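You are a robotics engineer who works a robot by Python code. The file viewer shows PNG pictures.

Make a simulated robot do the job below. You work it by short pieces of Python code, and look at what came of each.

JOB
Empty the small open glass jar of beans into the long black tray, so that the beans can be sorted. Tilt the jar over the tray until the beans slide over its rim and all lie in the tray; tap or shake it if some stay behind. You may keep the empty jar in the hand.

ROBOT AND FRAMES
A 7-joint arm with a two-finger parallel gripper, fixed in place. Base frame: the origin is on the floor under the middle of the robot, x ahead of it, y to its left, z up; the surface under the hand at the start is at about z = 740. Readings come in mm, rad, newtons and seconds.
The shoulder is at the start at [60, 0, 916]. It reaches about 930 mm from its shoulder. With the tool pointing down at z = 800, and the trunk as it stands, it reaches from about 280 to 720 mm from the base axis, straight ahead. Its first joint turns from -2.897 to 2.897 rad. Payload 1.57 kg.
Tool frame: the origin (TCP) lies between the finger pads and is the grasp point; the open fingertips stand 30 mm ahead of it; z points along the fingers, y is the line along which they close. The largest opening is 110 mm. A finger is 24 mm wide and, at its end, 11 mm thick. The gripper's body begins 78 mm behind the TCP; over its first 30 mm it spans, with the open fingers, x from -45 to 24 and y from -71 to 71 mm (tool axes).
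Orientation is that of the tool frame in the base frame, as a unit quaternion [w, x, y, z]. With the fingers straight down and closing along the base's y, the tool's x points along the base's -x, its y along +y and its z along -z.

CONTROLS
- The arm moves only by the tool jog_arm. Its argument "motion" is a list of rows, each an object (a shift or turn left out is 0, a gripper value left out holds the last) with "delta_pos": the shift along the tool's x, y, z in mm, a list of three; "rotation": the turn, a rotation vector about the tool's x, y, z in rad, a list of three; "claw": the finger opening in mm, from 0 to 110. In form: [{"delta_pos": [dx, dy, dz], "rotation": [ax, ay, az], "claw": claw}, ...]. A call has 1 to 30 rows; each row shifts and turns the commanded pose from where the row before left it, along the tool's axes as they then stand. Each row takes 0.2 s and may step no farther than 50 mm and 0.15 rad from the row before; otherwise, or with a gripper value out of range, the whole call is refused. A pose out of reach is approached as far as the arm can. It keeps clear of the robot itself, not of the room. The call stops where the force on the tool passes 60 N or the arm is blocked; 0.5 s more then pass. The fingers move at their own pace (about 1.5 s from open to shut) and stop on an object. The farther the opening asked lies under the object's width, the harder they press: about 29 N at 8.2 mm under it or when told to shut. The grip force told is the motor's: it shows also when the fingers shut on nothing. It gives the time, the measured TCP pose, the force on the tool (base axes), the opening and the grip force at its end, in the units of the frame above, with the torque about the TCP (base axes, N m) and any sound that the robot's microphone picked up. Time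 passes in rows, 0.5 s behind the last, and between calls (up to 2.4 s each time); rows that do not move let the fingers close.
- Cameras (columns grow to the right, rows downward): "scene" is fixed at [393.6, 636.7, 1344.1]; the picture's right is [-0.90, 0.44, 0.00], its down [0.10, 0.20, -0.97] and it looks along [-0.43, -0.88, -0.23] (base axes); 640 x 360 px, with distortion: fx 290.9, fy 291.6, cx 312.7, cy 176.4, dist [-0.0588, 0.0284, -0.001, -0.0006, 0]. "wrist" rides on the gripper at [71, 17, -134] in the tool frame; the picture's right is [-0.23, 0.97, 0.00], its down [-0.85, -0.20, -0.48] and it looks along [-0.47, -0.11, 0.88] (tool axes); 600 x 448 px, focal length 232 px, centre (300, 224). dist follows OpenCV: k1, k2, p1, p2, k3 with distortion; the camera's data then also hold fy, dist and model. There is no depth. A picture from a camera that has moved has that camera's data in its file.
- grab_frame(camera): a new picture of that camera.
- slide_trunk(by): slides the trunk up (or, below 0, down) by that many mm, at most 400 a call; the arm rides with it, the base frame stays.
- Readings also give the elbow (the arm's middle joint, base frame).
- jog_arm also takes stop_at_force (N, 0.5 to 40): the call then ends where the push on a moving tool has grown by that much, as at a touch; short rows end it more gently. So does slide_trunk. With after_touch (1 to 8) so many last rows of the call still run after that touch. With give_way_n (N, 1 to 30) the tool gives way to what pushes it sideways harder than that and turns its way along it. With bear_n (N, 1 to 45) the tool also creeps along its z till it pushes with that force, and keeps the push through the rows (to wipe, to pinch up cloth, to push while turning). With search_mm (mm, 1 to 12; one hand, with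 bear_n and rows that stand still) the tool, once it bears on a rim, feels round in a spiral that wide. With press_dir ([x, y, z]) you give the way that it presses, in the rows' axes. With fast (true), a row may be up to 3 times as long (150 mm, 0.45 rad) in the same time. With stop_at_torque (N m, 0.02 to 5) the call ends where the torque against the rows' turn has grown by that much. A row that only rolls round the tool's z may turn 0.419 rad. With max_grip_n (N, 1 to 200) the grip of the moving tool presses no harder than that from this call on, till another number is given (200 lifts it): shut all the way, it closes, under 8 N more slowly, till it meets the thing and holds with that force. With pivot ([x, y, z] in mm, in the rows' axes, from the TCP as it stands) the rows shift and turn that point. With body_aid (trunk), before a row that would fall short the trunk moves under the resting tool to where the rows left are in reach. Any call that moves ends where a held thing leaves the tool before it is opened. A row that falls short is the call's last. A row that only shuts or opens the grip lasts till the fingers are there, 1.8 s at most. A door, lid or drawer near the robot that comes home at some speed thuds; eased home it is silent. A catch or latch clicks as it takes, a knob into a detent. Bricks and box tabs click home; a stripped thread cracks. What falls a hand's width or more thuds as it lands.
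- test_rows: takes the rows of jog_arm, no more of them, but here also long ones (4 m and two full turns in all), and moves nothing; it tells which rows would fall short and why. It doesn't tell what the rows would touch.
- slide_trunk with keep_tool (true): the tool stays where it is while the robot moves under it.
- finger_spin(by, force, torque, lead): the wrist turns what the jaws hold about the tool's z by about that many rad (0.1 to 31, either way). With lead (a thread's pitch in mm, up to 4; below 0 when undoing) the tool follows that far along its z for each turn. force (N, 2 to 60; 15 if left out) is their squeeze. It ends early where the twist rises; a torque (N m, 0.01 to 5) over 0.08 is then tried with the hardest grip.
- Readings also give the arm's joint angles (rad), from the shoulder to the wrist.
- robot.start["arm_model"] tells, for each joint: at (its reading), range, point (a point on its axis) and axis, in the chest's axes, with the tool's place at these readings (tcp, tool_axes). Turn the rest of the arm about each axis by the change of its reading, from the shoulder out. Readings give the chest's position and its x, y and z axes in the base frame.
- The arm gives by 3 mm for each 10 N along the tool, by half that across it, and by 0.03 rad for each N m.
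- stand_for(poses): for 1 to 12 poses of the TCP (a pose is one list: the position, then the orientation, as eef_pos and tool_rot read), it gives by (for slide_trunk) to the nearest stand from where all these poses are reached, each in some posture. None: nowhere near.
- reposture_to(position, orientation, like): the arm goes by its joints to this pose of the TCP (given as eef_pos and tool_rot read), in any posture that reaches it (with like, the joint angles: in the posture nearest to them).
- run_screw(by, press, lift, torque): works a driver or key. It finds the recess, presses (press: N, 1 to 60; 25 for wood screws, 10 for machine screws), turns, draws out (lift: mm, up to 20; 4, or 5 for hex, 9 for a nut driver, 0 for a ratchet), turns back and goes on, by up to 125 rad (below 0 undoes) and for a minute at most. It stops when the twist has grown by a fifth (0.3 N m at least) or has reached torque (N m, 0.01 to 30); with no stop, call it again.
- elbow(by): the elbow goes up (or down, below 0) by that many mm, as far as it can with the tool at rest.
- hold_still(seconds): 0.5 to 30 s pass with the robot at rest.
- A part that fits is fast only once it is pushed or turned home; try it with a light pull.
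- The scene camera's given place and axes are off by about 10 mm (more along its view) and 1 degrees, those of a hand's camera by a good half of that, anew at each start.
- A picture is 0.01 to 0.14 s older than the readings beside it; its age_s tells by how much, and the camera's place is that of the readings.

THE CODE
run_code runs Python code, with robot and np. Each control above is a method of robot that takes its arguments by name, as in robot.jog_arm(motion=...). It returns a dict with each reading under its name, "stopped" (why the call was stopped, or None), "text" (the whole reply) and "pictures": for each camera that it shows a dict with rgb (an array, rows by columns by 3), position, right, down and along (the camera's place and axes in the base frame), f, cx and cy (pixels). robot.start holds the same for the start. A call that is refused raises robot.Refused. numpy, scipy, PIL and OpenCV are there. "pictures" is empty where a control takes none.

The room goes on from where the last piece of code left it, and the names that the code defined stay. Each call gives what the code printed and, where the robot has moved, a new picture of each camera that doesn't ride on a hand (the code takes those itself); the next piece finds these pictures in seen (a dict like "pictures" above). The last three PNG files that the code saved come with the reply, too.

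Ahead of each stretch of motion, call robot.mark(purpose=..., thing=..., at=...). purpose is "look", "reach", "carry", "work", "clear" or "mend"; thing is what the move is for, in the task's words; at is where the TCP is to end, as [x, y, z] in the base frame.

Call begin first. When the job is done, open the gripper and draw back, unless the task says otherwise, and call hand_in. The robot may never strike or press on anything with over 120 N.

Request:
begin()

```text
The code runs in /workdir/runs/start0.
clock: 0.0
eef_pos: [-25.2, -370.3, 1104.2]
tool_rot: [0.0, 0.0, 1.0, 0.0]
ft_force: [0.1, 0.0, -0.4]
ft_torque: [0.01, 0.01, -0.01]
opening: 110.0
grip_force: 0.1
joint angles: [1.796, -0.105, 0.148, 1.299, 0.0, 1.799, -1.796]
elbow: [54.4, -27.2, 1225.2]
trunk travel left (down, up): [-323.0, 267.0]
chest position: [-0.2, -0.9, 915.6]
chest axes: [[1.0, -0.0004, 0.0], [0.0004, 1.0, 0.0], [0.0, 0.0, 1.0]]
at 0 s; pictures: scene
```

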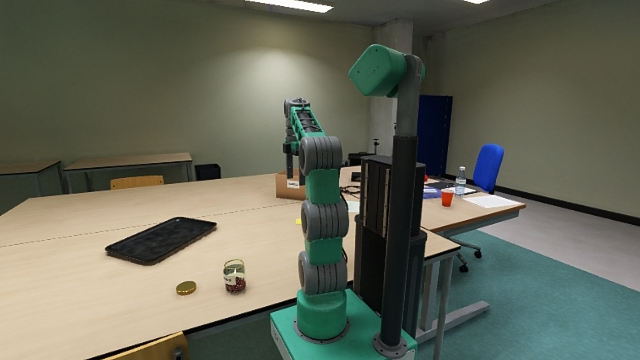

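```python
import numpy as np, cv2
from PIL import Image
s=robot.start
for k,v in s.items():
    if k!='pictures': print(k, v)
for c,p in s['pictures'].items():
    print(c,{k:v for k,v in p.items() if k!='rgb'})
sc=robot.grab_frame(camera='scene')
wr=robot.grab_frame(camera='wrist')
print(wr['text'])
print({k:v for k,v in wr['pictures']['wrist'].items() if k!='rgb'})
im=sc['pictures']['scene']['rgb']
Image.fromarray(im).resize((1920,1080),Image.LANCZOS).save('scene_big.png')
Image.fromarray(im[200:320,90:280]).resize((1520,960),Image.BICUBIC).save('scene_crop.png')
Image.fromarray(wr['pictures']['wrist']['rgb']).save('wrist.png')
```

```text
stopped None
text clock: 0.0
eef_pos: [-25.2, -370.3, 1104.2]
tool_rot: [0.0, 0.0, 1.0, 0.0]
ft_force: [0.1, 0.0, -0.4]
ft_torque: [0.01, 0.01, -0.01]
opening: 110.0
grip_force: 0.1
joint angles: [1.796, -0.105, 0.148, 1.299, 0.0, 1.799, -1.796]
elbow: [54.4, -27.2, 1225.2]
trunk travel left (down, up): [-323.0, 267.0]
chest position: [-0.2, -0.9, 915.6]
chest axes: [[1.0, -0.0004, 0.0], [0.0004, 1.0, 0.0], [0.0, 0.0, 1.0]]
clock 0.0
eef_pos [-25.2, -370.3, 1104.2]
tool_rot [0.0, 0.0, 1.0, 0.0]
ft_force [0.1, 0.0, -0.4]
ft_torque [0.01, 0.01, -0.01]
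opening 110.0
grip_force 0.1
joint angles [1.796, -0.105, 0.148, 1.299, 0.0, 1.799, -1.796]
elbow [54.4, -27.2, 1225.2]
trunk travel left (down, up) [-323.0, 267.0]
chest position [-0.2, -0.9, 915.6]
chest axes [[1.0, -0.0004, 0.0], [0.0004, 1.0, 0.0], [0.0, 0.0, 1.0]]
arm_model {'at': [1.79612, -0.10455, 0.14748, 1.2987, -0.00052, 1.79996, -1.79507], 'range': [[-2.86234, 2.86234], [-1.46608, 2.05949], [-0.45379, 1.65806], [0.03491, 2.56563], [-1.46608, 1.46608], [-2.00713, 2.00713], [-3.00197, 3.00197]], 'point': [[60.0, 0.0, -164.0], [60.0, 0.0, 0.1], [63.7, 15.9, 155.6], [53.9, -26.7, 310.3], [-7.9, -296.6, 413.0], [-24.7, -369.9, 430.5], [-24.7, -369.9, 360.5]], 'axis': [[0.0, 0.0, -1.0], [0.9747, -0.2233, 0.0], [0.9747, -0.2233, 0.0], [0.9747, -0.2233, 0.0], [-0.0508, -0.2214, -0.9739], [0.9749, -0.2228, -0.0002], [-0.0002, 0.0001, -1.0]], 'slides': [False, False, False, False, False, False, False], 'tcp': [-24.7, -369.9, 187.5], 'tool_axes': [[-1.0, 0.0003, 0.0002], [0.0003, 1.0, 0.0001], [-0.0002, 0.0001, -1.0]]}
scene {'position': array([ 393.6,  636.7, 1344.1]), 'right': array([-0.8995,  0.4369,  0.    ]), 'down': array([ 0.0995,  0.2049, -0.9737]), 'along': array([-0.4254, -0.8758, -0.2278]), 'f': 290.9, 'cx': 312.7, 'cy': 176.4, 'fy': 291.6, 'dist': array([-0.0588,  0.0284, -0.001 , -0.0006,  0.    ]), 'model': 'radial', 'age_s': 0.1}
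wrist {'position': array([ -95.5, -352.9, 1236.3]), 'right': array([ 2.280e-01,  9.737e-01, -2.000e-04]), 'down': array([ 0.8552, -0.2002,  0.478 ]), 'along': array([ 0.4655, -0.1093, -0.8783]), 'f': 231.9, 'cx': 300.0, 'cy': 224.0, 'age_s': 0.035}
taken
{'position': array([ -95.5, -352.9, 1236.3]), 'right': array([ 2.280e-01,  9.737e-01, -2.000e-04]), 'down': array([ 0.8552, -0.2002,  0.478 ]), 'along': array([ 0.4655, -0.1093, -0.8783]), 'f': 231.9, 'cx': 300.0, 'cy': 224.0, 'age_s': 0.035}
at 0 s; pictures: scene_big.png, scene_crop.png, wrist.png
```

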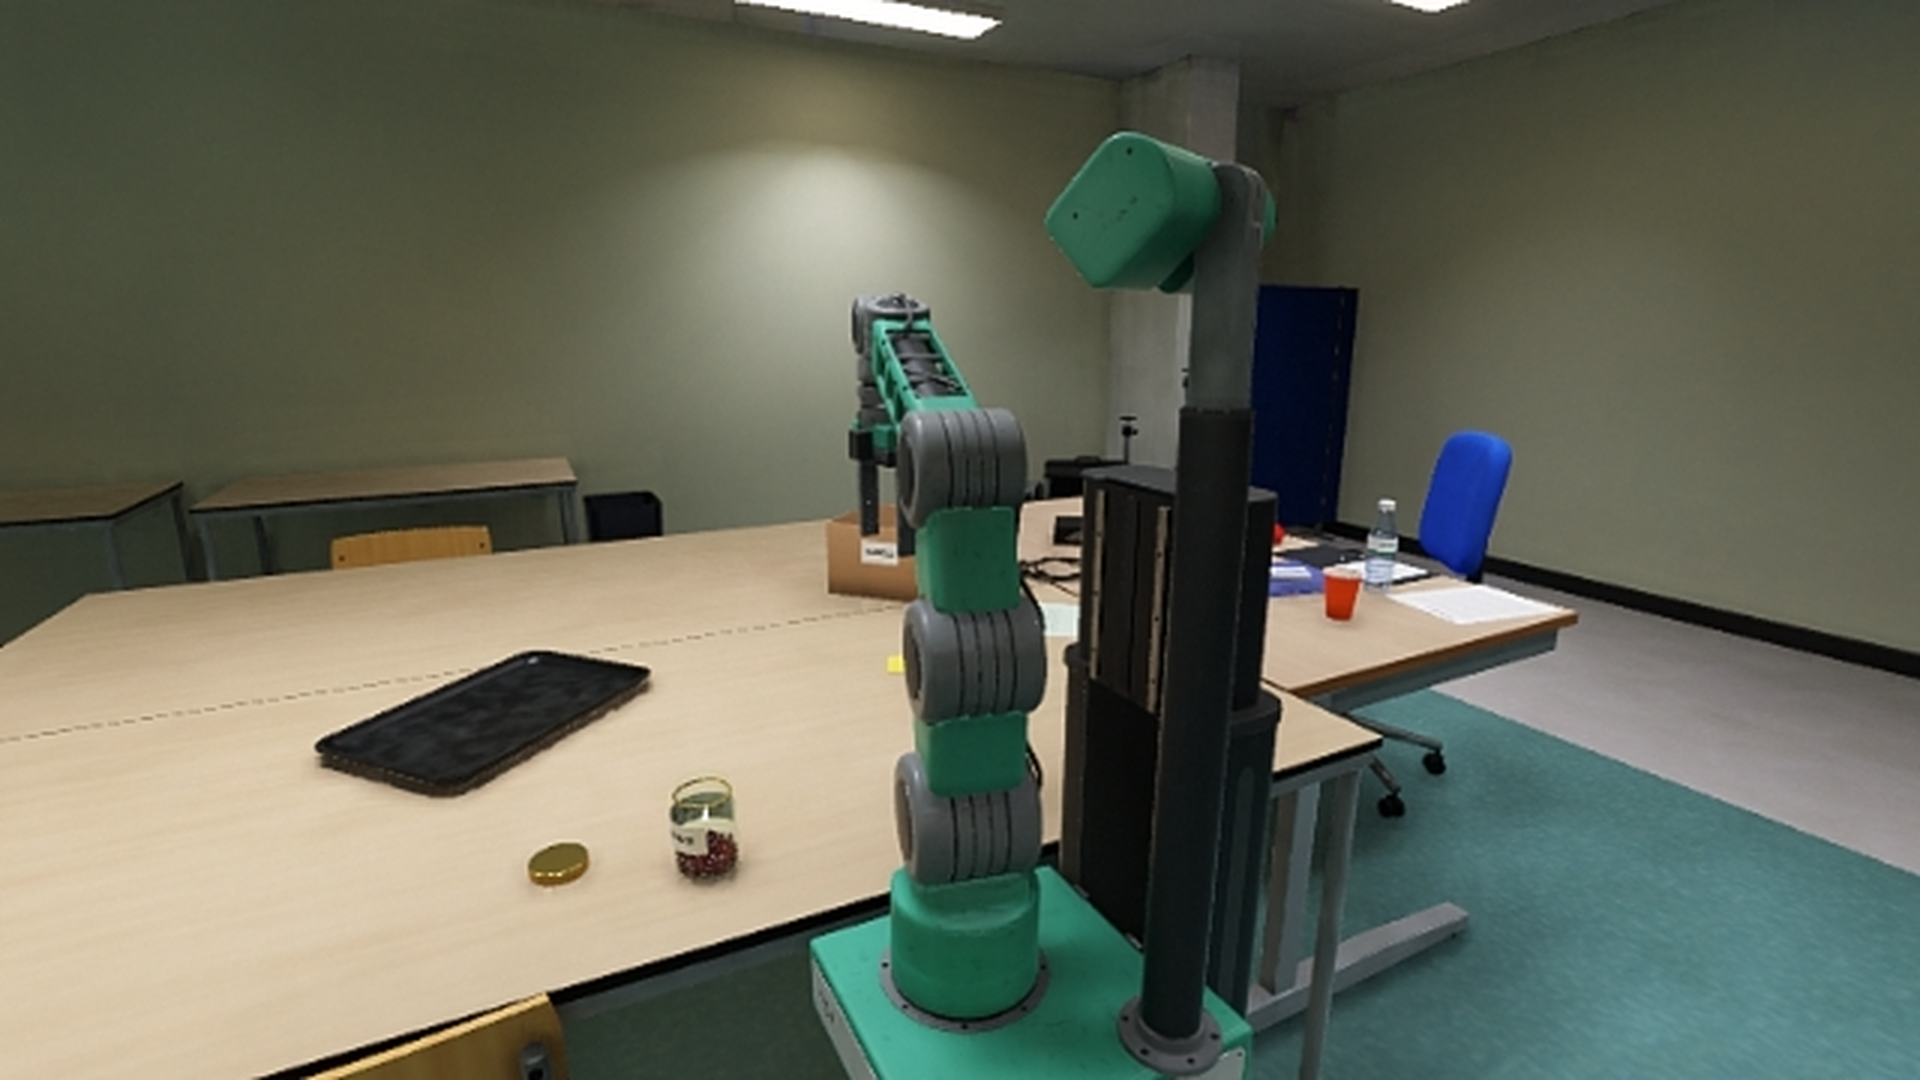

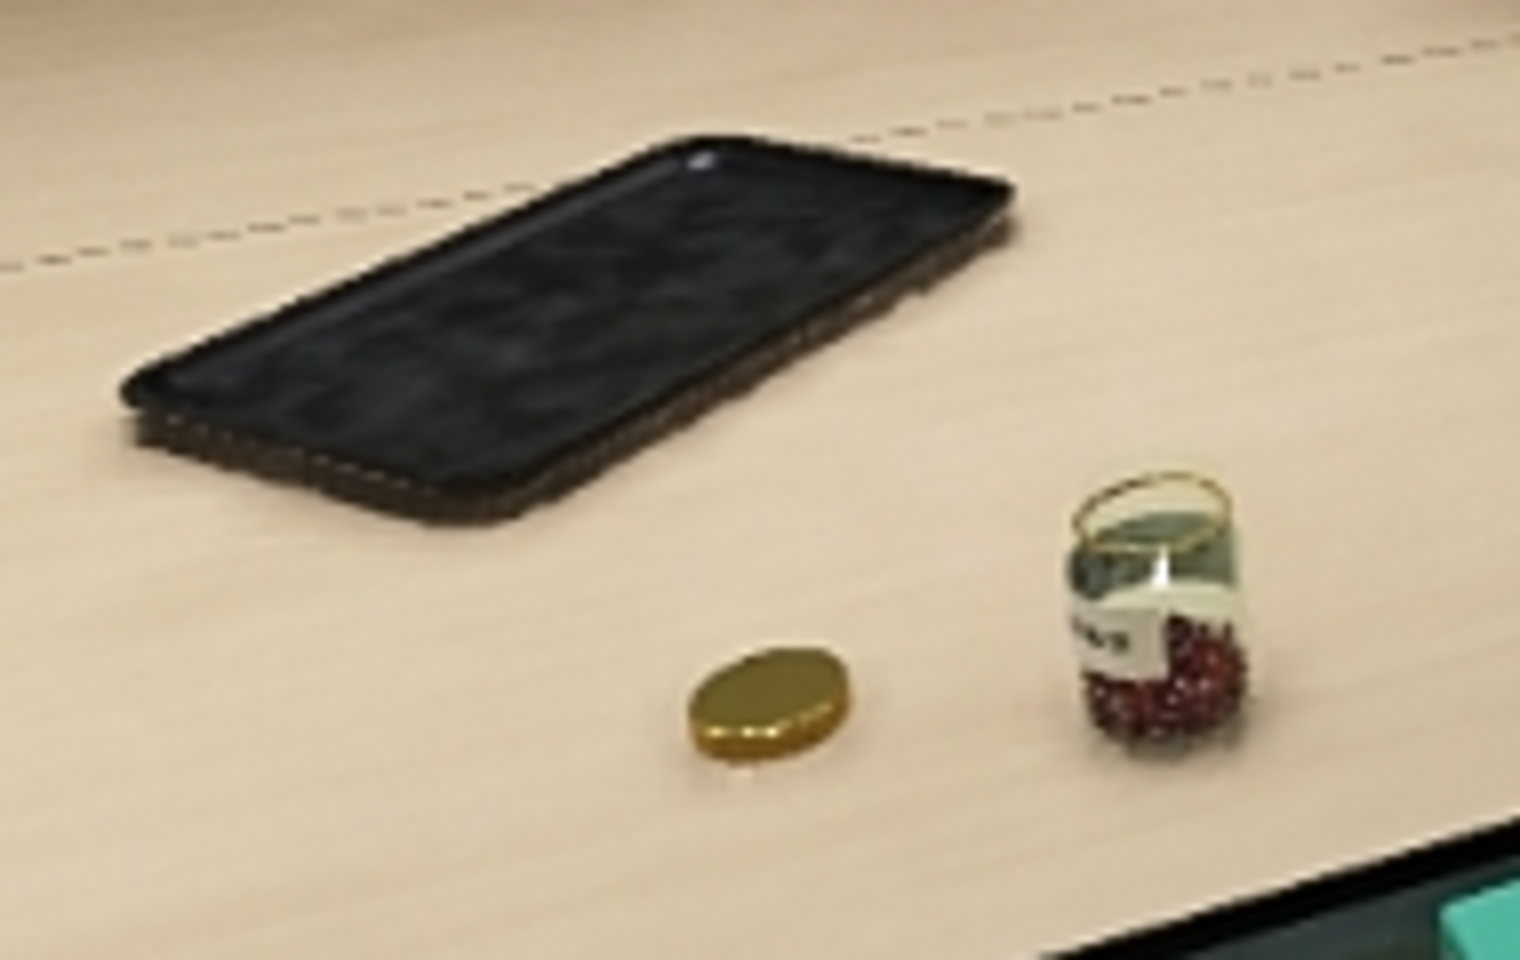

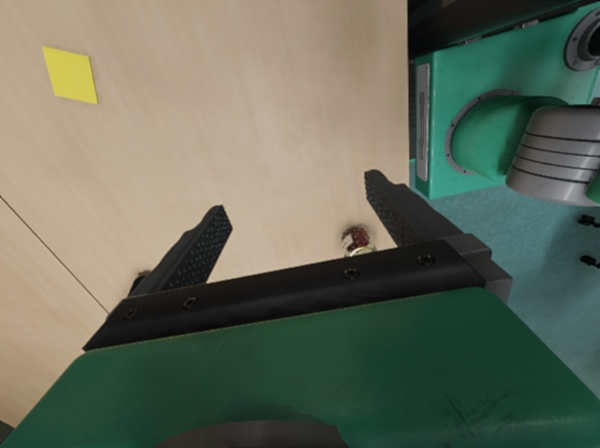

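```python
from scipy.spatial.transform import Rotation as Rot, Slerp
def ray(p,u,v):
    fx=p['f']; fy=p.get('fy',fx)
    if p.get('dist') is not None:
        K=np.array([[fx,0,p['cx']],[0,fy,p['cy']],[0,0,1]])
        x,y=cv2.undistortPoints(np.array([[[u,v]]],float),K,np.array(p['dist'],float))[0,0]
    else:
        x=(u-p['cx'])/fx; y=(v-p['cy'])/fy
    d=x*np.array(p['right'])+y*np.array(p['down'])+np.array(p['along'])
    return np.array(p['position'],float), d/np.linalg.norm(d)
def onz(p,u,v,z):
    o,d=ray(p,u,v); return o+d*(z-o[2])/d[2]
def proj(p,P):
    P=np.atleast_2d(P)-np.array(p['position'])
    X=P@np.array(p['right']);Y=P@np.array(p['down']);Z=P@np.array(p['along'])
    x=X/Z;y=Y/Z
    if p.get('dist') is not None:
        k1,k2,p1,p2,k3=p['dist']; r2=x*x+y*y; q=1+k1*r2+k2*r2**2+k3*r2**3
        x,y=x*q+2*p1*x*y+p2*(r2+2*x*x), y*q+p1*(r2+2*y*y)+2*p2*x*y
    return np.c_[p['f']*x+p['cx'], p.get('fy',p['f'])*y+p['cy']]
def tri(rays):
    A=np.zeros((3,3));b=np.zeros(3)
    for o,d in rays:
        M=np.eye(3)-np.outer(d,d);A+=M;b+=M@o
    P=np.linalg.solve(A,b)
    return P,[np.linalg.norm(np.cross(P-o,d)) for o,d in rays]
np.set_printoptions(precision=3,suppress=True)
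S0=sc['pictures']['scene'];W0=wr['pictures']['wrist']
def c2(u,v): return (90+(u+.5)/8-.5, 200+(v+.5)/8-.5)
for n,(u,v),z in [('jar bottom',(1168,715),740),('lid',(770,692),752),('trayA',(110,398),760),('trayB',(710,128),760),('trayC',(1030,185),760),('trayD',(480,498),760)]:
    print(n,onz(S0,*c2(u,v),z))
o,d=ray(S0,*c2(1153,513))
for z in (810,820,830,840,850): print(z,onz(S0,*c2(1153,513),z), np.linalg.norm(onz(S0,*c2(1075,528),z)-onz(S0,*c2(1231,498),z)))
print(onz(W0,354,238,740))
Image.fromarray(W0['rgb'][210:270,325:395]).resize((980,840),Image.BICUBIC).save('w_crop.png')
# average of several frames
fr=[robot.grab_frame(camera='scene')['pictures']['scene']['rgb'].astype(float) for i in range(8)]
avg=np.mean(fr,0).astype(np.uint8)
Image.fromarray(avg[250:305,205:265]).resize((960,880),Image.BICUBIC).save('jar_crop.png')
```

```text
jar bottom [ 249.492 -269.681  740.   ]
lid [ 405.117 -340.261  752.   ]
trayA [ 715.95  -762.739  760.   ]
trayB [  407.594 -1068.493   760.   ]
trayC [ 217.629 -864.25   760.   ]
trayD [ 527.049 -560.877  760.   ]
810 [ 241.392 -318.239  810.   ] 68.15514451597161
820 [ 244.241 -300.359  820.   ] 66.87906991353812
830 [ 247.091 -282.48   830.   ] 65.60299531110462
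840 [ 249.941 -264.601  840.   ] 64.32692070867121
850 [ 252.791 -246.721  850.   ] 63.050846106237714
[ 237.642 -291.352  740.   ]
at 0 s; pictures: w_crop.png, jar_crop.png
```

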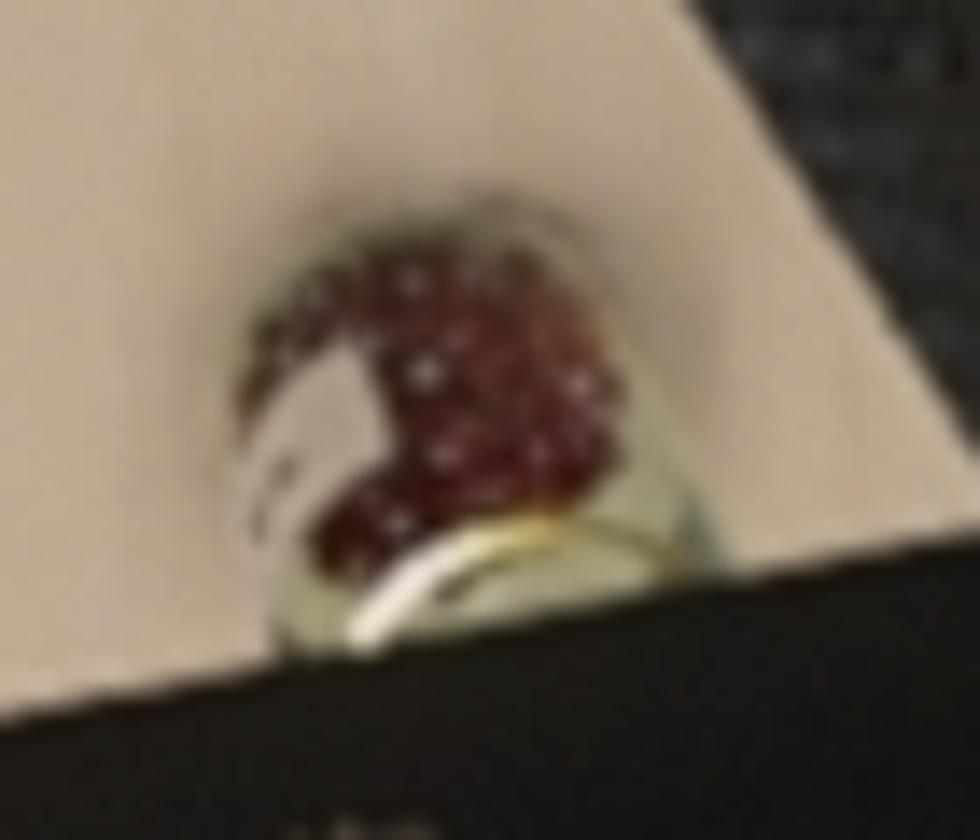

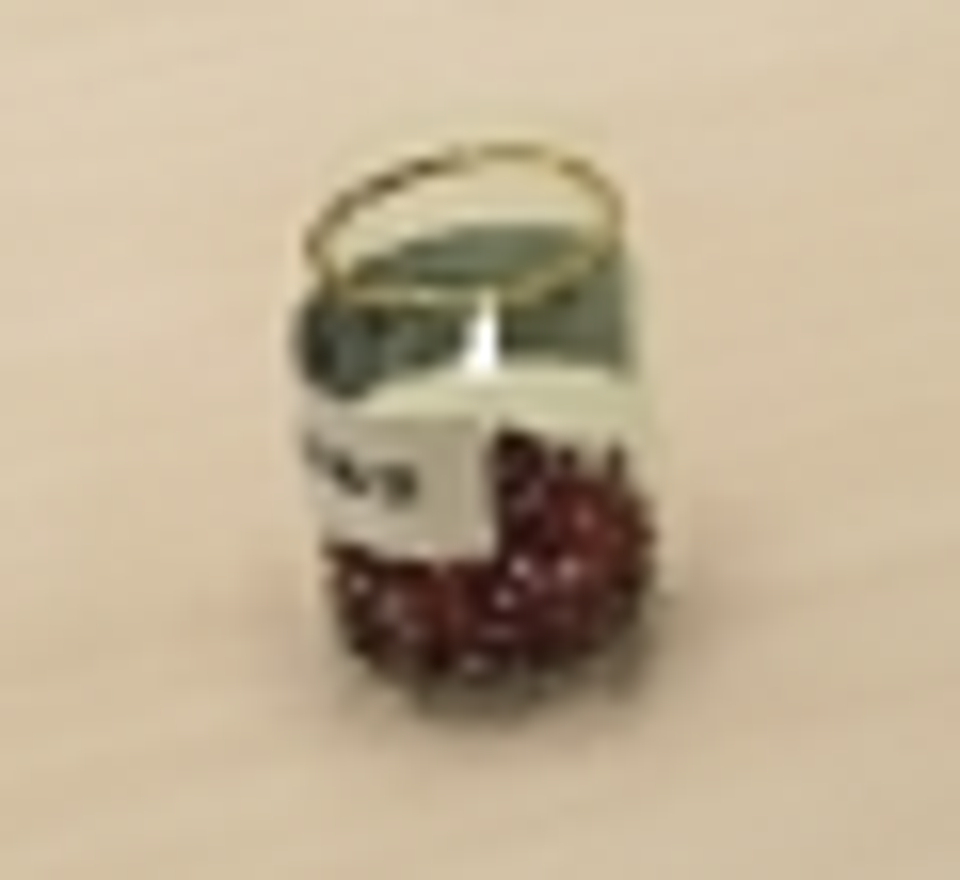

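```python
frw=[robot.grab_frame(camera='wrist')['pictures']['wrist']['rgb'].astype(float) for i in range(6)]
avgw=np.mean(frw,0).astype(np.uint8)
Image.fromarray(avgw).resize((1800,1344),Image.BICUBIC).save('w_big.png')
Image.fromarray(avg[130:250,250:370]).resize((1200,1200),Image.BICUBIC).save('s_c1.png')
Image.fromarray(avg[260:360,250:430]).resize((1620,900),Image.BICUBIC).save('s_c2.png')
print('tray corner',onz(W0,140,276,755))
for uv in [(42,46),(89,55),(97,104),(54,95),(0,196),(108,313),(408,0),(409,180)]:
    print(uv,onz(W0,*uv,740))
for uv in [(296,219),(296,224),(0,246),(290,202),(100,356),(290,302)]:
    print(uv,onz(S0,*uv,740))
```

```text
tray corner [ 216.609 -868.548  755.   ]
(42, 46) [-272.732 -767.057  740.   ]
(89, 55) [-243.277 -696.595  740.   ]
(97, 104) [-173.385 -731.278  740.   ]
(54, 95) [-204.865 -800.112  740.   ]
(0, 196) [  -59.813 -1066.128   740.   ]
(108, 313) [  336.686 -1061.825   740.   ]
(408, 0) [-189.709 -153.822  740.   ]
(409, 180) [ 114.68  -155.036  740.   ]
(296, 219) [-192.257 -784.08   740.   ]
(296, 224) [-164.157 -716.979  740.   ]
(0, 246) [ 1158.907 -1051.106   740.   ]
(290, 202) [ -274.187 -1082.675   740.   ]
(100, 356) [ 618.782 -129.367  740.   ]
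(290, 302) [ 105.37  -123.744  740.   ]
at 0 s; pictures: w_big.png, s_c1.png, s_c2.png
```

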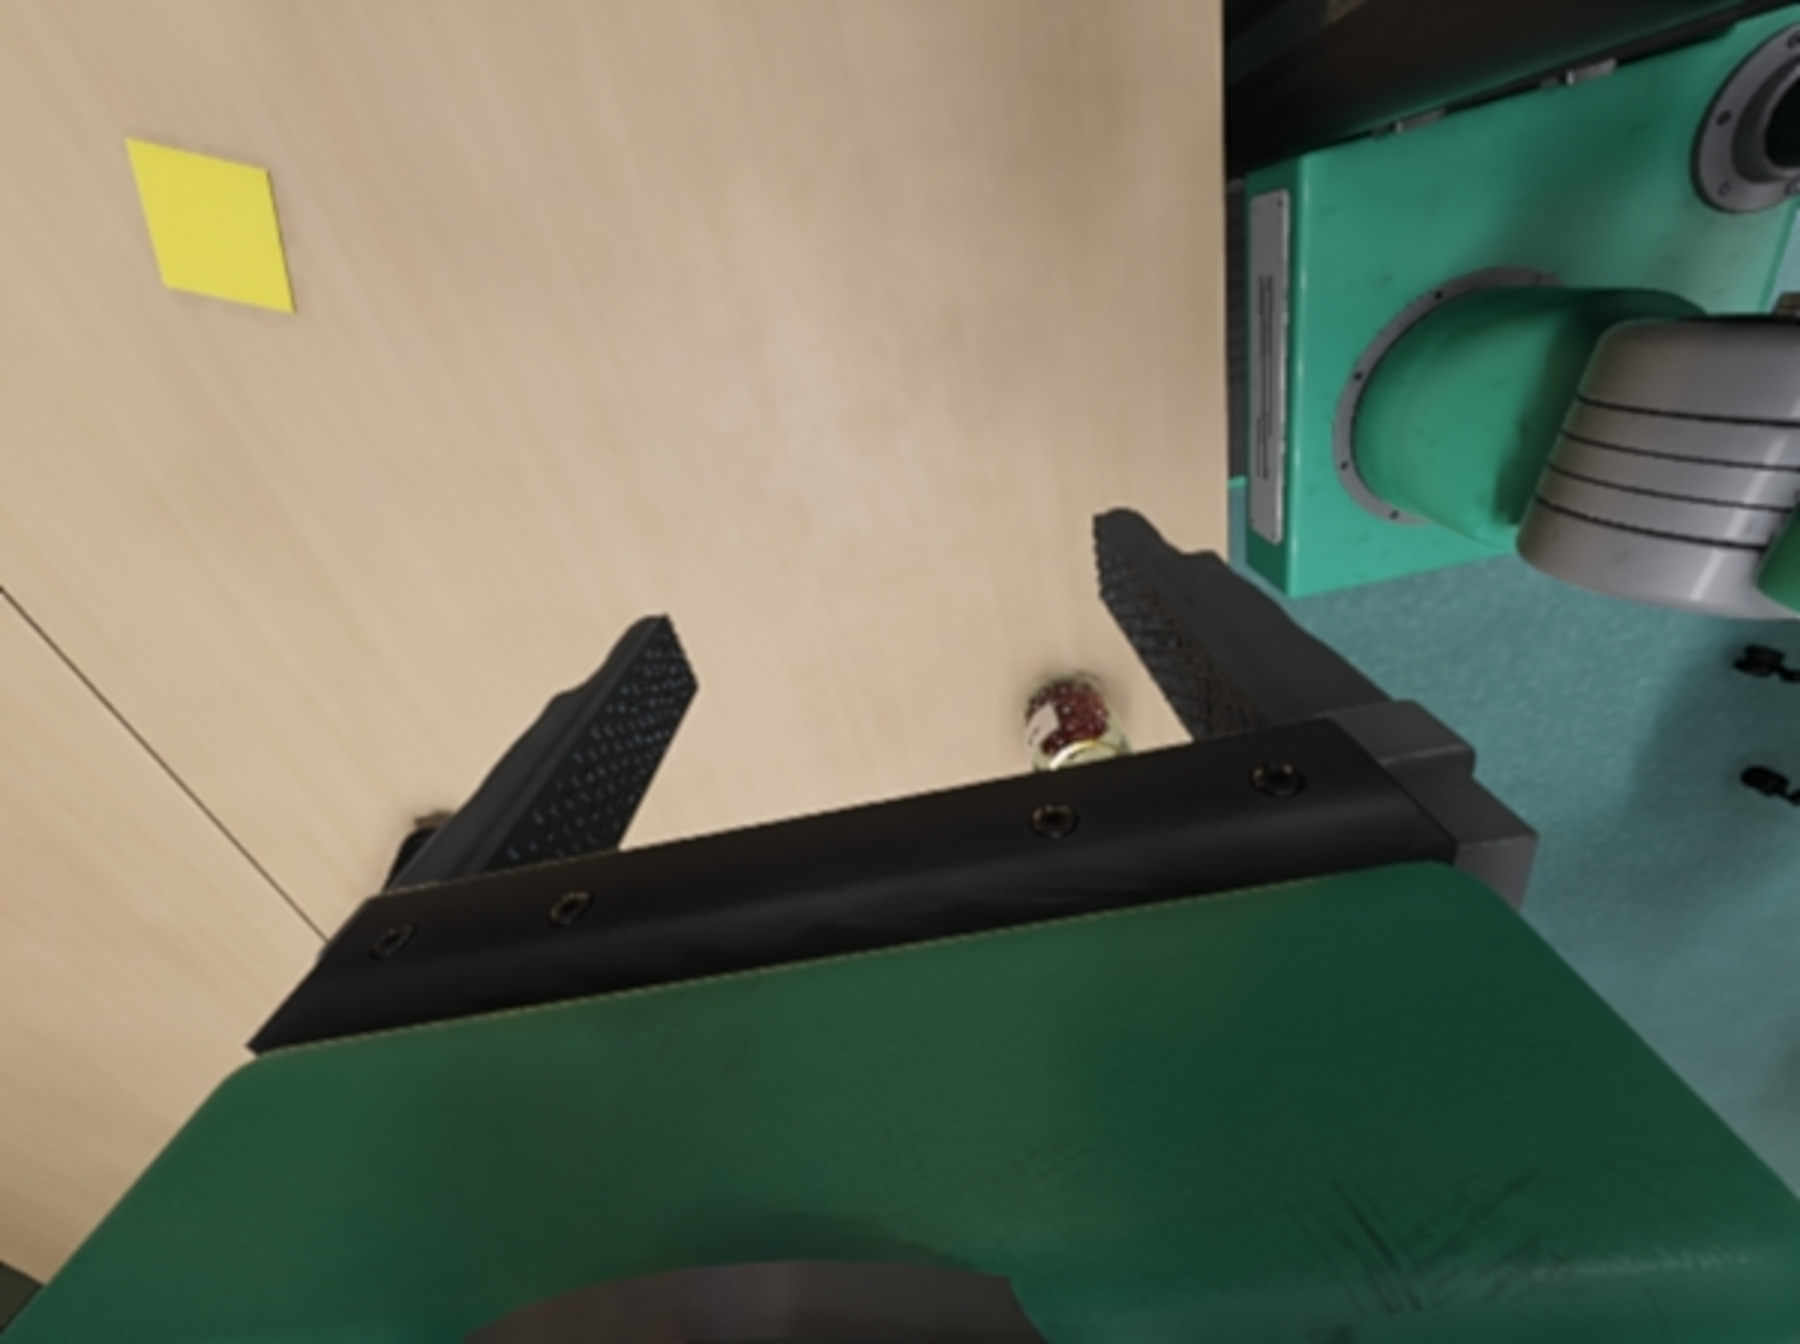

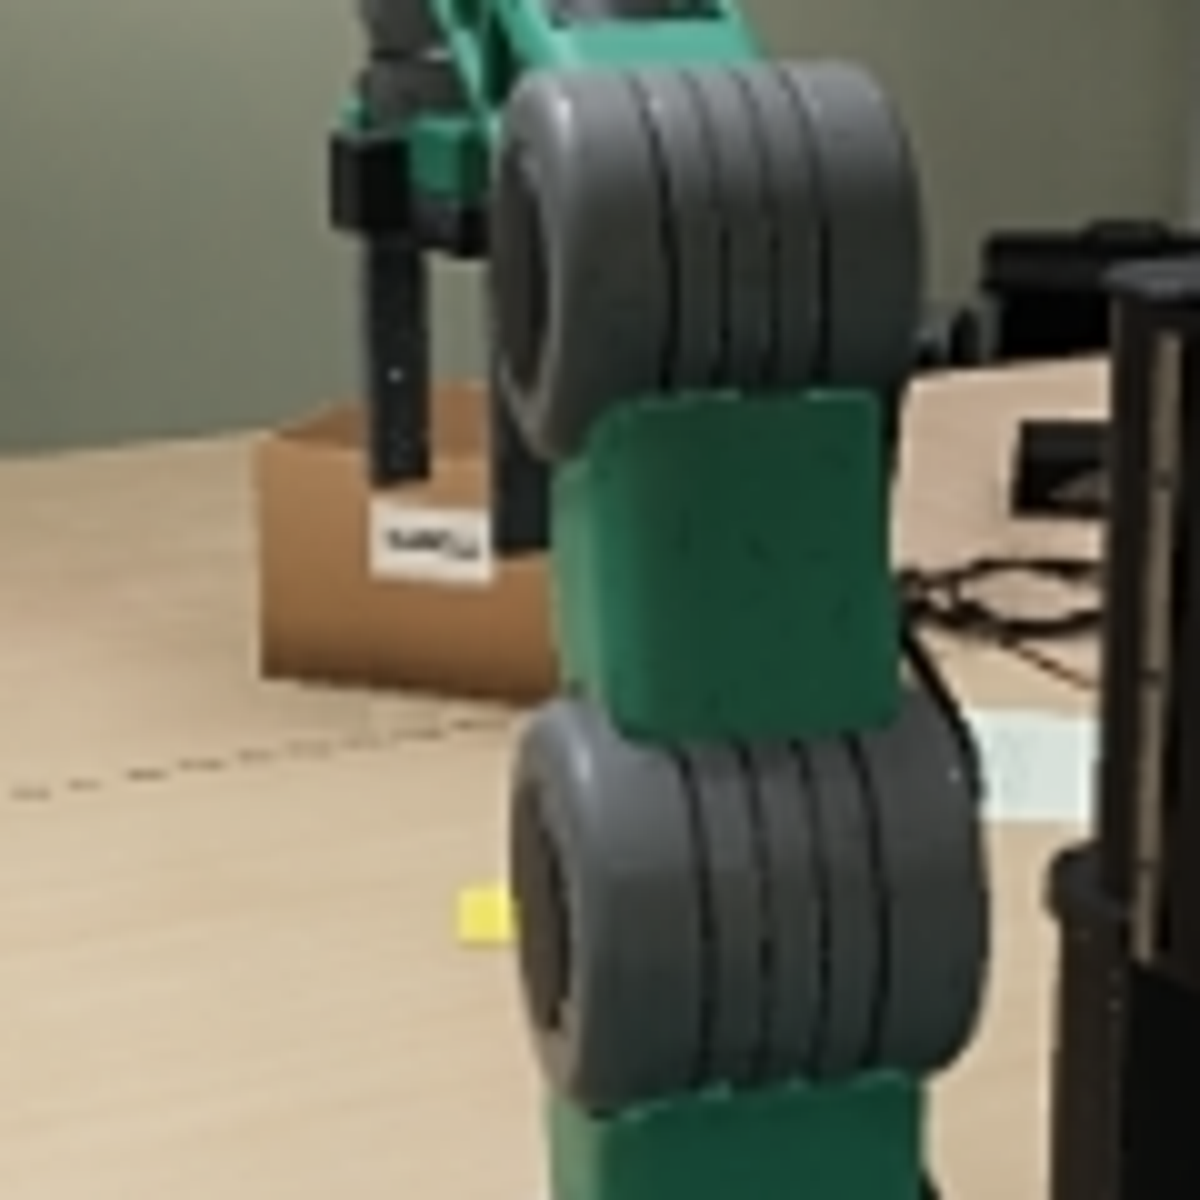

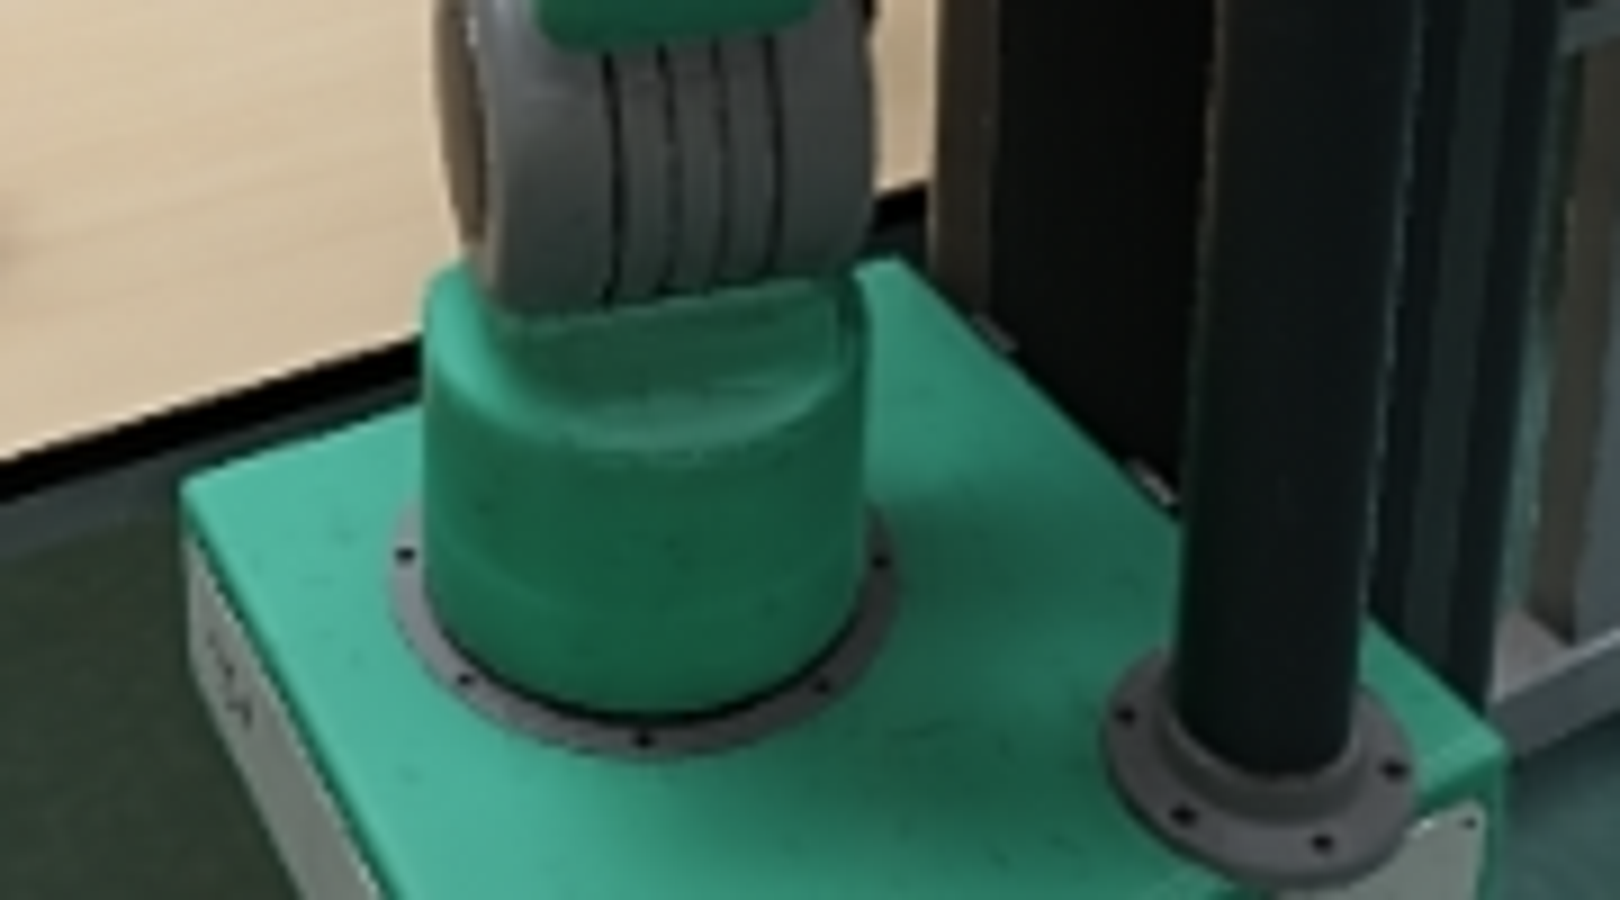

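```python
from scipy.optimize import least_squares
M=s['arm_model']; q0=np.array(M['at']); rng=np.array(M['range']); PT=np.array(M['point']); AX=np.array(M['axis']); AX/=np.linalg.norm(AX,axis=1)[:,None]
T0=np.array(M['tcp']); R0=np.array(M['tool_axes']).T
U,_,Vt=np.linalg.svd(R0); R0=U@Vt
chest=np.array(s['chest position'])
def fk(q,dz=0):
    R=np.eye(3);t=np.zeros(3);pts=[]
    for i in range(7):
        pts.append(R@PT[i]+t)
        Ri=Rot.from_rotvec(AX[i]*(q[i]-q0[i])).as_matrix()
        t=R@(PT[i]-Ri@PT[i])+t; R=R@Ri
    c=chest+[0,0,dz]
    return R@T0+t+c, R@R0, np.array(pts)+c
def ik(P,R,qs,dz=0,w=2.0):
    def f(q):
        p,r,_=fk(q,dz)
        return np.r_[p-P, 300*Rot.from_matrix(r@R.T).as_rotvec(), w*(q-qs)]
    r=least_squares(f,np.clip(qs,rng[:,0]+1e-3,rng[:,1]-1e-3),bounds=(rng[:,0],rng[:,1]))
    return r.x, np.linalg.norm(r.fun[:3]), np.linalg.norm(r.fun[3:6])/300
def ori(az,pitch,roll=0):
    az,pitch,roll=np.radians([az,pitch,roll])
    z=np.array([np.cos(az)*np.cos(pitch),np.sin(az)*np.cos(pitch),-np.sin(pitch)])
    x=np.array([np.cos(az)*np.sin(pitch),np.sin(az)*np.sin(pitch),np.cos(pitch)])
    return np.c_[x,np.cross(z,x),z]@Rot.from_rotvec([0,0,roll]).as_matrix()
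def quat(R):
    q=Rot.from_matrix(R).as_quat(); return [float(q[3]),*map(float,q[:3])]
def mat(q): return Rot.from_quat([q[1],q[2],q[3],q[0]]).as_matrix()
print(np.linalg.norm(np.diff(np.r_[PT,[T0]],axis=0),axis=1))
J=np.array([241,-288,790.])
for az in (20,10,0,-10,-20,-35,-57):
  for p in (10,20,30,45):
    best=None
    for qs in ([1.8,0.2,0.5,2.2,1.0,-0.3,1.3],[1.8,0.2,0.5,2.2,-1.0,-0.3,1.3]):
        r=ik(J,ori(az,p),np.array(qs))
        if best is None or r[1]+300*r[2]<best[1]+300*best[2]: best=r
    sf=robot.stand_for(poses=[[*map(float,J),*quat(ori(az,p))]])
    print(az,p,best[0],round(best[1],1),round(best[2],3),sf['text'][:100])
```

```text
[164.1   156.355 160.757 295.318  77.21   70.    173.   ]
20 10 [ 1.905  0.868 -0.228  2.276 -1.466  0.678  1.679] 13.0 0.055 by: 100.0
20 20 [ 1.872  0.468  0.326  1.954 -1.442  0.716  1.798] 0.0 0.0 by: 0.0
20 30 [ 1.825  0.316  0.303  2.027 -1.29   0.734  1.792] 0.0 0.0 by: 0.0
20 45 [ 1.708  0.112  0.263  2.115 -1.046  0.763  1.803] 0.0 0.0 by: 0.0
10 10 [ 1.968  0.786 -0.099  2.292 -1.466  0.586  1.649] 0.4 0.002 by: 100.0
10 20 [ 1.935  0.359  0.371  2.086 -1.363  0.602  1.735] 0.0 0.0 by: 0.0
10 30 [ 1.877  0.211  0.331  2.153 -1.223  0.615  1.775] 0.0 0.0 by: 0.0
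10 45 [ 1.739  0.021  0.27   2.223 -0.995  0.653  1.856] 0.0 0.0 by: 0.0
0 10 [ 2.035  0.424  0.461  2.134 -1.437  0.476  1.62 ] 0.0 0.0 by: 0.0
0 20 [ 1.993  0.26   0.406  2.219 -1.305  0.476  1.686] 0.0 0.0 by: 0.0
0 30 [ 1.921  0.112  0.348  2.283 -1.169  0.487  1.774] 0.0 0.0 by: 0.0
0 45 [ 1.758 -0.07   0.268  2.333 -0.943  0.538  1.925] 0.0 0.0 by: 0.0
-10 10 [ 2.096  0.343  0.511  2.262 -1.394  0.35   1.534] 0.0 0.0 by: 0.0
-10 20 [ 2.043  0.172  0.432  2.354 -1.263  0.339  1.648] 0.0 0.0 by: 0.0
-10 30 [ 1.955  0.017  0.352  2.417 -1.124  0.35   1.79 ] 0.0 0.0 by: 0.0
-10 45 [ 1.759 -0.163  0.257  2.445 -0.886  0.421  2.017] 0.0 0.0 by: 0.0
-20 10 [ 2.15   0.279  0.564  2.382 -1.373  0.21   1.446] 0.0 0.0 by: 0.0
-20 20 [ 2.081  0.097  0.449  2.489 -1.235  0.187  1.617] 0.0 0.0 by: 0.0
-20 30 [ 1.969 -0.072  0.342  2.552 -1.081  0.198  1.827] 0.0 0.0 by: 0.0
-20 45 [ 1.732 -0.244  0.213  2.566 -0.814  0.299  2.136] 0.0 0.0 by: 0.0
-35 10 [ 2.199  0.221  0.678  2.525 -1.398 -0.032  1.29 ] 0.0 0.0 by: None
-35 20 [ 2.09  -0.201  0.696  2.566 -1.215 -0.058  1.679] 0.0 0.0 by: 100.0
-35 30 [ 1.915 -0.538  0.677  2.566 -0.989  0.005  2.078] 0.1 0.0 by: -200.0
-35 45 [ 1.603 -0.602  0.46   2.566 -0.645  0.174  2.447] 0.1 0.0 by: -100.0
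-57 10 [ 1.912 -0.445  1.271  2.465 -1.466 -0.666  1.516] 0.0 0.0 by: None
-57 20 [ 1.679 -0.769  1.053  2.566 -0.894 -0.642  2.25 ] 18.6 0.047 by: None
-57 30 [ 1.229 -1.466  1.072  2.566 -0.224 -0.048  3.002] 14.3 0.028 by: None
-57 45 [ 1.194 -0.971  0.659  2.566 -0.171  0.112  3.002] 8.8 0.034 by: None
at 0 s; pictures: scene
```

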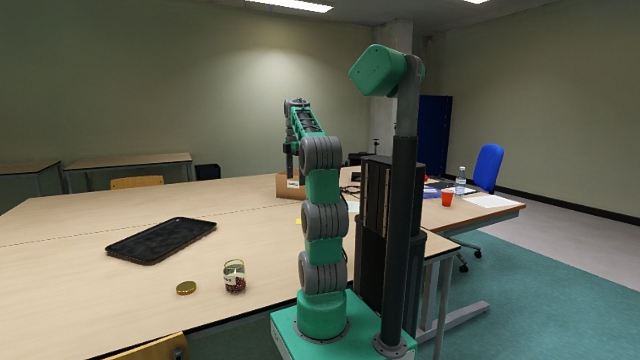

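```python
def mkrows(P,R,poses,claw=None):
    rows=[]
    for i,(p,r) in enumerate(poses):
        row={'delta_pos':[float(x) for x in R.T@(p-P)],'rotation':[float(x) for x in Rot.from_matrix(R.T@r).as_rotvec()]}
        if claw is not None: row['claw']=float(claw)
        rows.append(row);P,R=p,r
    return rows
def stats(rows): return len(rows),max(np.linalg.norm(r['delta_pos']) for r in rows),max(np.linalg.norm(r['rotation']) for r in rows)
def trap(n,a=0.2):
    t=(np.arange(n)+.5)/n; v=np.minimum(1,np.minimum(t,1-t)/a); return np.cumsum(v)/v.sum()
Rg=ori(-5,20); J=np.array([241,-288,786.])
Ppre=J-100*Rg[:,2]+[0,0,10]
qpre,e,er=ik(Ppre,Rg,np.array([2.2,0.2,0.35,2.1,-1.3,0.5,1.5]))
print(Ppre,qpre,e,er)
Pc=np.array(s['eef_pos']);Rc=mat(s['tool_rot'])
ts=trap(30,0.15)
poses=[]
for t in ts:
    p,r,pts=fk(q0+(qpre-q0)*t); poses.append((p,r))
    print(round(t,2),p,r[:,2],pts[5])
rows=mkrows(Pc,Rc,poses);print(stats(rows))
print(robot.test_rows(motion=rows)['text'])
for P,az,pt,ro in [((443,-804,830),-62,25,-30),((443,-804,815),-62,25,-90),((455,-795,825),-62,22,-140),((465,-785,835),-62,15,-165)]:
    print(ik(np.array(P,float),ori(az,pt,ro),np.array([1.1,1.2,0.3,0.4,0,0.2,2.]))[:2],robot.stand_for(poses=[[*map(float,P),*quat(ori(az,pt,ro))]])['text'])
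```

```text
[ 147.388 -279.81   830.202] [ 2.329  0.188  0.35   2.24  -1.42   0.731  1.755] 0.007129496718076351 1.3516870431071095e-05
0.0 [ -25.817 -371.499 1100.826] [-0.001  0.002 -1.   ] [ -25.579 -371.95  1343.826]
0.02 [ -28.488 -373.515 1093.975] [-0.004  0.007 -1.   ] [ -27.626 -375.295 1336.967]
0.04 [ -32.673 -376.599 1082.46 ] [-0.007  0.016 -1.   ] [ -31.07  -380.516 1325.423]
0.07 [ -37.939 -380.327 1066.155] [-0.008  0.028 -1.   ] [ -35.935 -387.079 1309.053]
0.11 [ -43.634 -384.089 1044.937] [-0.006  0.042 -0.999] [ -42.21  -394.225 1287.721]
0.15 [ -48.037 -386.673 1023.529] [ 0.001  0.055 -0.999] [ -48.439 -399.916 1266.167]
0.19 [ -51.073 -388.065 1002.054] [ 0.014  0.066 -0.998] [ -54.545 -404.159 1244.496]
0.23 [ -52.672 -388.267  980.657] [ 0.032  0.077 -0.997] [ -60.458 -406.972 1222.811]
0.27 [ -52.78  -387.293  959.501] [ 0.055  0.087 -0.995] [ -66.11  -408.383 1201.217]
0.3 [ -51.355 -385.178  938.764] [ 0.083  0.096 -0.992] [ -71.438 -408.431 1179.813]
0.34 [ -48.375 -381.971  918.636] [ 0.115  0.104 -0.988] [ -76.383 -407.163 1158.698]
0.38 [ -43.834 -377.743  899.319] [ 0.152  0.111 -0.982] [ -80.895 -404.637 1137.965]
0.42 [ -37.75  -372.583  881.017] [ 0.194  0.117 -0.974] [ -84.929 -400.916 1117.704]
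0.46 [ -30.164 -366.599  863.938] [ 0.24   0.121 -0.963] [ -88.445 -396.07  1097.998]
0.5 [ -21.143 -359.916  848.285] [ 0.289  0.125 -0.949] [ -91.413 -390.177 1078.926]
0.54 [ -10.78  -352.676  834.251] [ 0.342  0.126 -0.931] [ -93.809 -383.318 1060.561]
0.58 [   0.803 -345.03   822.018] [ 0.397  0.126 -0.909] [ -95.619 -375.579 1042.968]
0.62 [  13.457 -337.142  811.75 ] [ 0.454  0.123 -0.883] [ -96.832 -367.046 1026.205]
0.66 [  27.007 -329.181  803.589] [ 0.512  0.118 -0.851] [ -97.449 -357.81  1010.326]
0.7 [  41.25  -321.317  797.65 ] [ 0.571  0.11  -0.814] [ -97.476 -347.961  995.372]
0.73 [  55.961 -313.719  794.018] [ 0.629  0.098 -0.771] [ -96.925 -337.587  981.382]
0.77 [  70.891 -306.546  792.746] [ 0.686  0.083 -0.723] [ -95.817 -326.778  968.383]
0.81 [  85.775 -299.947  793.852] [ 0.741  0.065 -0.669] [ -94.176 -315.619  956.397]
0.85 [ 100.335 -294.055  797.315] [ 0.792  0.042 -0.609] [ -92.034 -304.193  945.438]
0.89 [ 114.282 -288.981  803.077] [ 0.838  0.015 -0.545] [ -89.426 -292.578  935.511]
0.93 [ 127.327 -284.814  811.041] [ 0.88  -0.016 -0.476] [ -86.392 -280.849  926.616]
0.96 [ 136.662 -282.239  818.673] [ 0.907 -0.043 -0.419] [ -83.765 -271.692  920.407]
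0.98 [ 142.815 -280.767  824.847] [ 0.924 -0.064 -0.376] [ -81.757 -265.151  916.348]
1.0 [ 146.278 -280.032  828.826] [ 0.933 -0.077 -0.351] [ -80.505 -261.231  914.062]
1.0 [ 147.392 -279.812  830.196] [ 0.936 -0.082 -0.342] [ -80.08  -259.926  913.325]
(30, np.float64(22.288735076810426), np.float64(0.16911620257891055))
every row is in reach
(array([ 1.147,  1.111,  0.276,  0.404, -0.06 ,  0.217,  2.604]), np.float64(0.0022932709542378775)) by: None
(array([ 1.147,  1.129,  0.291,  0.39 , -0.06 ,  0.197,  1.555]), np.float64(0.0034717496360189516)) by: None
(array([ 1.123,  1.047,  0.366,  0.435, -0.038,  0.106,  0.687]), np.float64(0.011484592473428467)) by: None
(array([ 1.1  ,  0.957,  0.466,  0.504, -0.017, -0.094,  0.256]), np.float64(0.018674536689628474)) by: 0.0
at 0 s; pictures: scene
```

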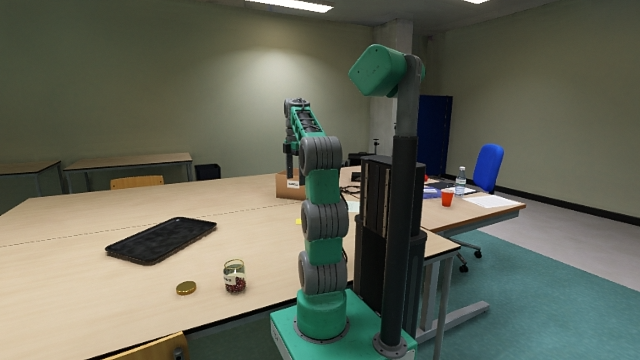

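```python
import time
t0=time.time()
d=np.array([np.cos(np.radians(-62)),np.sin(np.radians(-62)),0])
for pt in (5,10,15,20,25,30):
    out=[]
    for r in (840,860,870,880,890,900,910):
        P=np.array([60,0,820.])+r*d; R=ori(-62,pt,-90)
        w=P-243*R[:,2]
        out.append((r,int(np.linalg.norm(w-[60,0,916])),robot.stand_for(poses=[[*map(float,P),*quat(R)]])['by']))
    print(pt,out)
print(time.time()-t0)
# dry test of the whole way with long rows
way=[fk(q0+(qpre-q0)*t)[:2] for t in (.25,.5,.75,1)]+[(J,Rg),(J+[0,0,70],Rg),(np.array([340,-520,870.]),ori(-35,20,0))]
for r,pt in ((860,25),(880,25),(890,25),(880,20),(890,20),(900,20),(900,15)):
    P=np.array([60,0,820.])+r*d
    w2=way+[(P+[0,0,20]-20*d,ori(-60,20,-30)),(P,ori(-62,pt,-90))]
    print(r,pt,robot.test_rows(motion=mkrows(Pc,Rc,w2))['text'])
```

```text
5 [(840, 602, 0.0), (860, 622, 0.0), (870, 632, 0.0), (880, 642, 0.0), (890, 652, 0.0), (900, 662, None), (910, 672, None)]
10 [(840, 603, 0.0), (860, 623, 0.0), (870, 632, 0.0), (880, 642, 0.0), (890, 652, 0.0), (900, 662, None), (910, 672, None)]
15 [(840, 606, 0.0), (860, 626, 0.0), (870, 636, 0.0), (880, 646, 0.0), (890, 656, None), (900, 666, None), (910, 676, None)]
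20 [(840, 611, 0.0), (860, 631, 0.0), (870, 641, 0.0), (880, 651, 0.0), (890, 661, None), (900, 671, None), (910, 681, None)]
25 [(840, 619, 0.0), (860, 639, 0.0), (870, 649, 0.0), (880, 659, None), (890, 669, None), (900, 679, None), (910, 689, None)]
30 [(840, 630, 0.0), (860, 650, 0.0), (870, 660, None), (880, 670, None), (890, 680, None), (900, 690, None), (910, 700, None)]
4.610271453857422
860 25 would fall short: row 3, 4, 5, 6, 7, 8, 9 (row 3: joint 3, 5, 6 at its end (1 is at the shoulder); short by 65.0 mm and 0.506 rad; another posture of the arm reaches the last pose; with body_aid the robot looks for a place from which the rows are in reach)
880 25 would fall short: row 3, 4, 5, 6, 7, 8, 9 (row 3: joint 3, 5, 6 at its end (1 is at the shoulder); short by 65.0 mm and 0.506 rad; another posture of the arm reaches the last pose; with body_aid the robot looks for a place from which the rows are in reach)
890 25 would fall short: row 3, 4, 5, 6, 7, 8, 9 (row 3: joint 3, 5, 6 at its end (1 is at the shoulder); short by 65.0 mm and 0.506 rad; another posture of the arm reaches the last pose; with body_aid the robot looks for a place from which the rows are in reach)
880 20 would fall short: row 3, 4, 5, 6, 7, 8, 9 (row 3: joint 3, 5, 6 at its end (1 is at the shoulder); short by 65.0 mm and 0.506 rad; another posture of the arm reaches the last pose; with body_aid the robot looks for a place from which the rows are in reach)
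890 20 would fall short: row 3, 4, 5, 6, 7, 8, 9 (row 3: joint 3, 5, 6 at its end (1 is at the shoulder); short by 65.0 mm and 0.506 rad; another posture of the arm reaches the last pose; with body_aid the robot looks for a place from which the rows are in reach)
900 20 would fall short: row 3, 4, 5, 6, 7, 8, 9 (row 3: joint 3, 5, 6 at its end (1 is at the shoulder); short by 65.0 mm and 0.506 rad; another posture of the arm reaches the last pose; with body_aid the robot looks for a place from which the rows are in reach)
900 15 would fall short: row 3, 4, 5, 6, 7, 8, 9 (row 3: joint 3, 5, 6 at its end (1 is at the shoulder); short by 65.0 mm and 0.506 rad; another posture of the arm reaches the last pose; with body_aid the robot looks for a place from which the rows are in reach)
at 0 s; pictures: scene
```

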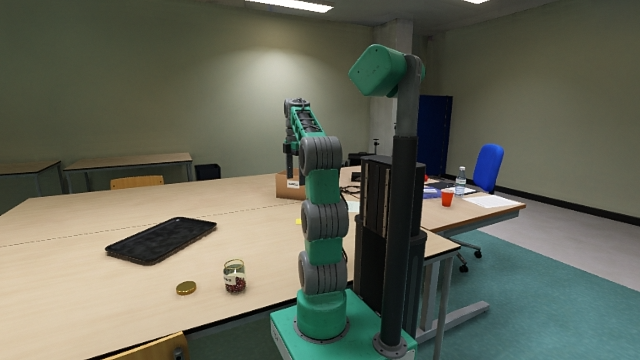

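```python
for r,pt in ((870,25),(880,25),(890,25),(900,25),(890,20),(900,20),(910,20),(910,15)):
    P=np.array([60,0,820.])+r*d
    qe=ik(np.array([60,0,840.])+830*d,ori(-62,20,-90),np.array([1.1,1.0,0.3,0.8,0,0.2,1.5]))[0]
    w2=[fk(q0+(qe-q0)*t)[:2] for t in np.linspace(0,1,26)[1:]]+[(P-20*d,ori(-62,pt,-90)),(P,ori(-62,pt,-90))]
    tr=robot.test_rows(motion=mkrows(Pc,Rc,w2))
    print(r,pt,tr['text'])
print(tr.keys())
for n in (12,20,24,27):
    way=[fk(q0+(qpre-q0)*t)[:2] for t in np.linspace(0,1,n+1)[1:]]+[(J,Rg),(J+[0,0,70],Rg)]
    print(n,robot.test_rows(motion=mkrows(Pc,Rc,way))['text'])
# gripper body extents from the wrist picture
def tool_ray(u,v):
    o,dd=ray(W0,u,v); return Rc.T@(o-Pc),Rc.T@dd
for uv in [(485,288),(83,353),(443,239),(123,299),(512,278),(491,250),(470,234)]:
    o,dd=tool_ray(*uv); print(uv,[ (o+dd*(x-o[0])/dd[0]) for x in (24,20)])
for uv,y in [((222,205),-55),((232.5,228.5),-55),((364.5,171.5),55),((366.5,199),55)]:
    o,dd=tool_ray(*uv); print(uv,o+dd*(30-o[2])/dd[2])
```

```text
870 25 every row is in reach
880 25 every row is in reach
890 25 every row is in reach
900 25 every row is in reach
890 20 every row is in reach
900 20 every row is in reach
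910 20 every row is in reach
910 15 every row is in reach
dict_keys(['stopped', 'text', 'every row is in reach', 'pictures'])
12 every row is in reach
20 every row is in reach
24 every row is in reach
27 every row is in reach
(485, 288) [array([ 24.   ,  49.487, -92.973]), array([ 20.   ,  52.259, -89.593])]
(83, 353) [array([ 24.   , -54.594, -93.157]), array([ 20.   , -60.814, -89.793])]
(443, 239) [array([ 24.   ,  50.873, -72.773]), array([ 20.   ,  53.765, -67.648])]
(123, 299) [array([ 24.   , -57.359, -73.126]), array([ 20.   , -63.818, -68.032])]
(512, 278) [array([ 24.   ,  56.337, -91.416]), array([ 20.   ,  59.701, -87.901])]
(491, 250) [array([ 24.   ,  58.821, -81.121]), array([ 20.   ,  62.399, -76.717])]
(470, 234) [array([ 24.   ,  58.606, -72.777]), array([ 20.   ,  62.166, -67.652])]
(222, 205) [ 13.979 -56.883  30.   ]
(232.5, 228.5) [ -7.252 -56.584  30.   ]
(364.5, 171.5) [15.207 51.386 30.   ]
(366.5, 199) [-6.173 50.783 30.   ]
at 0 s; pictures: scene
```

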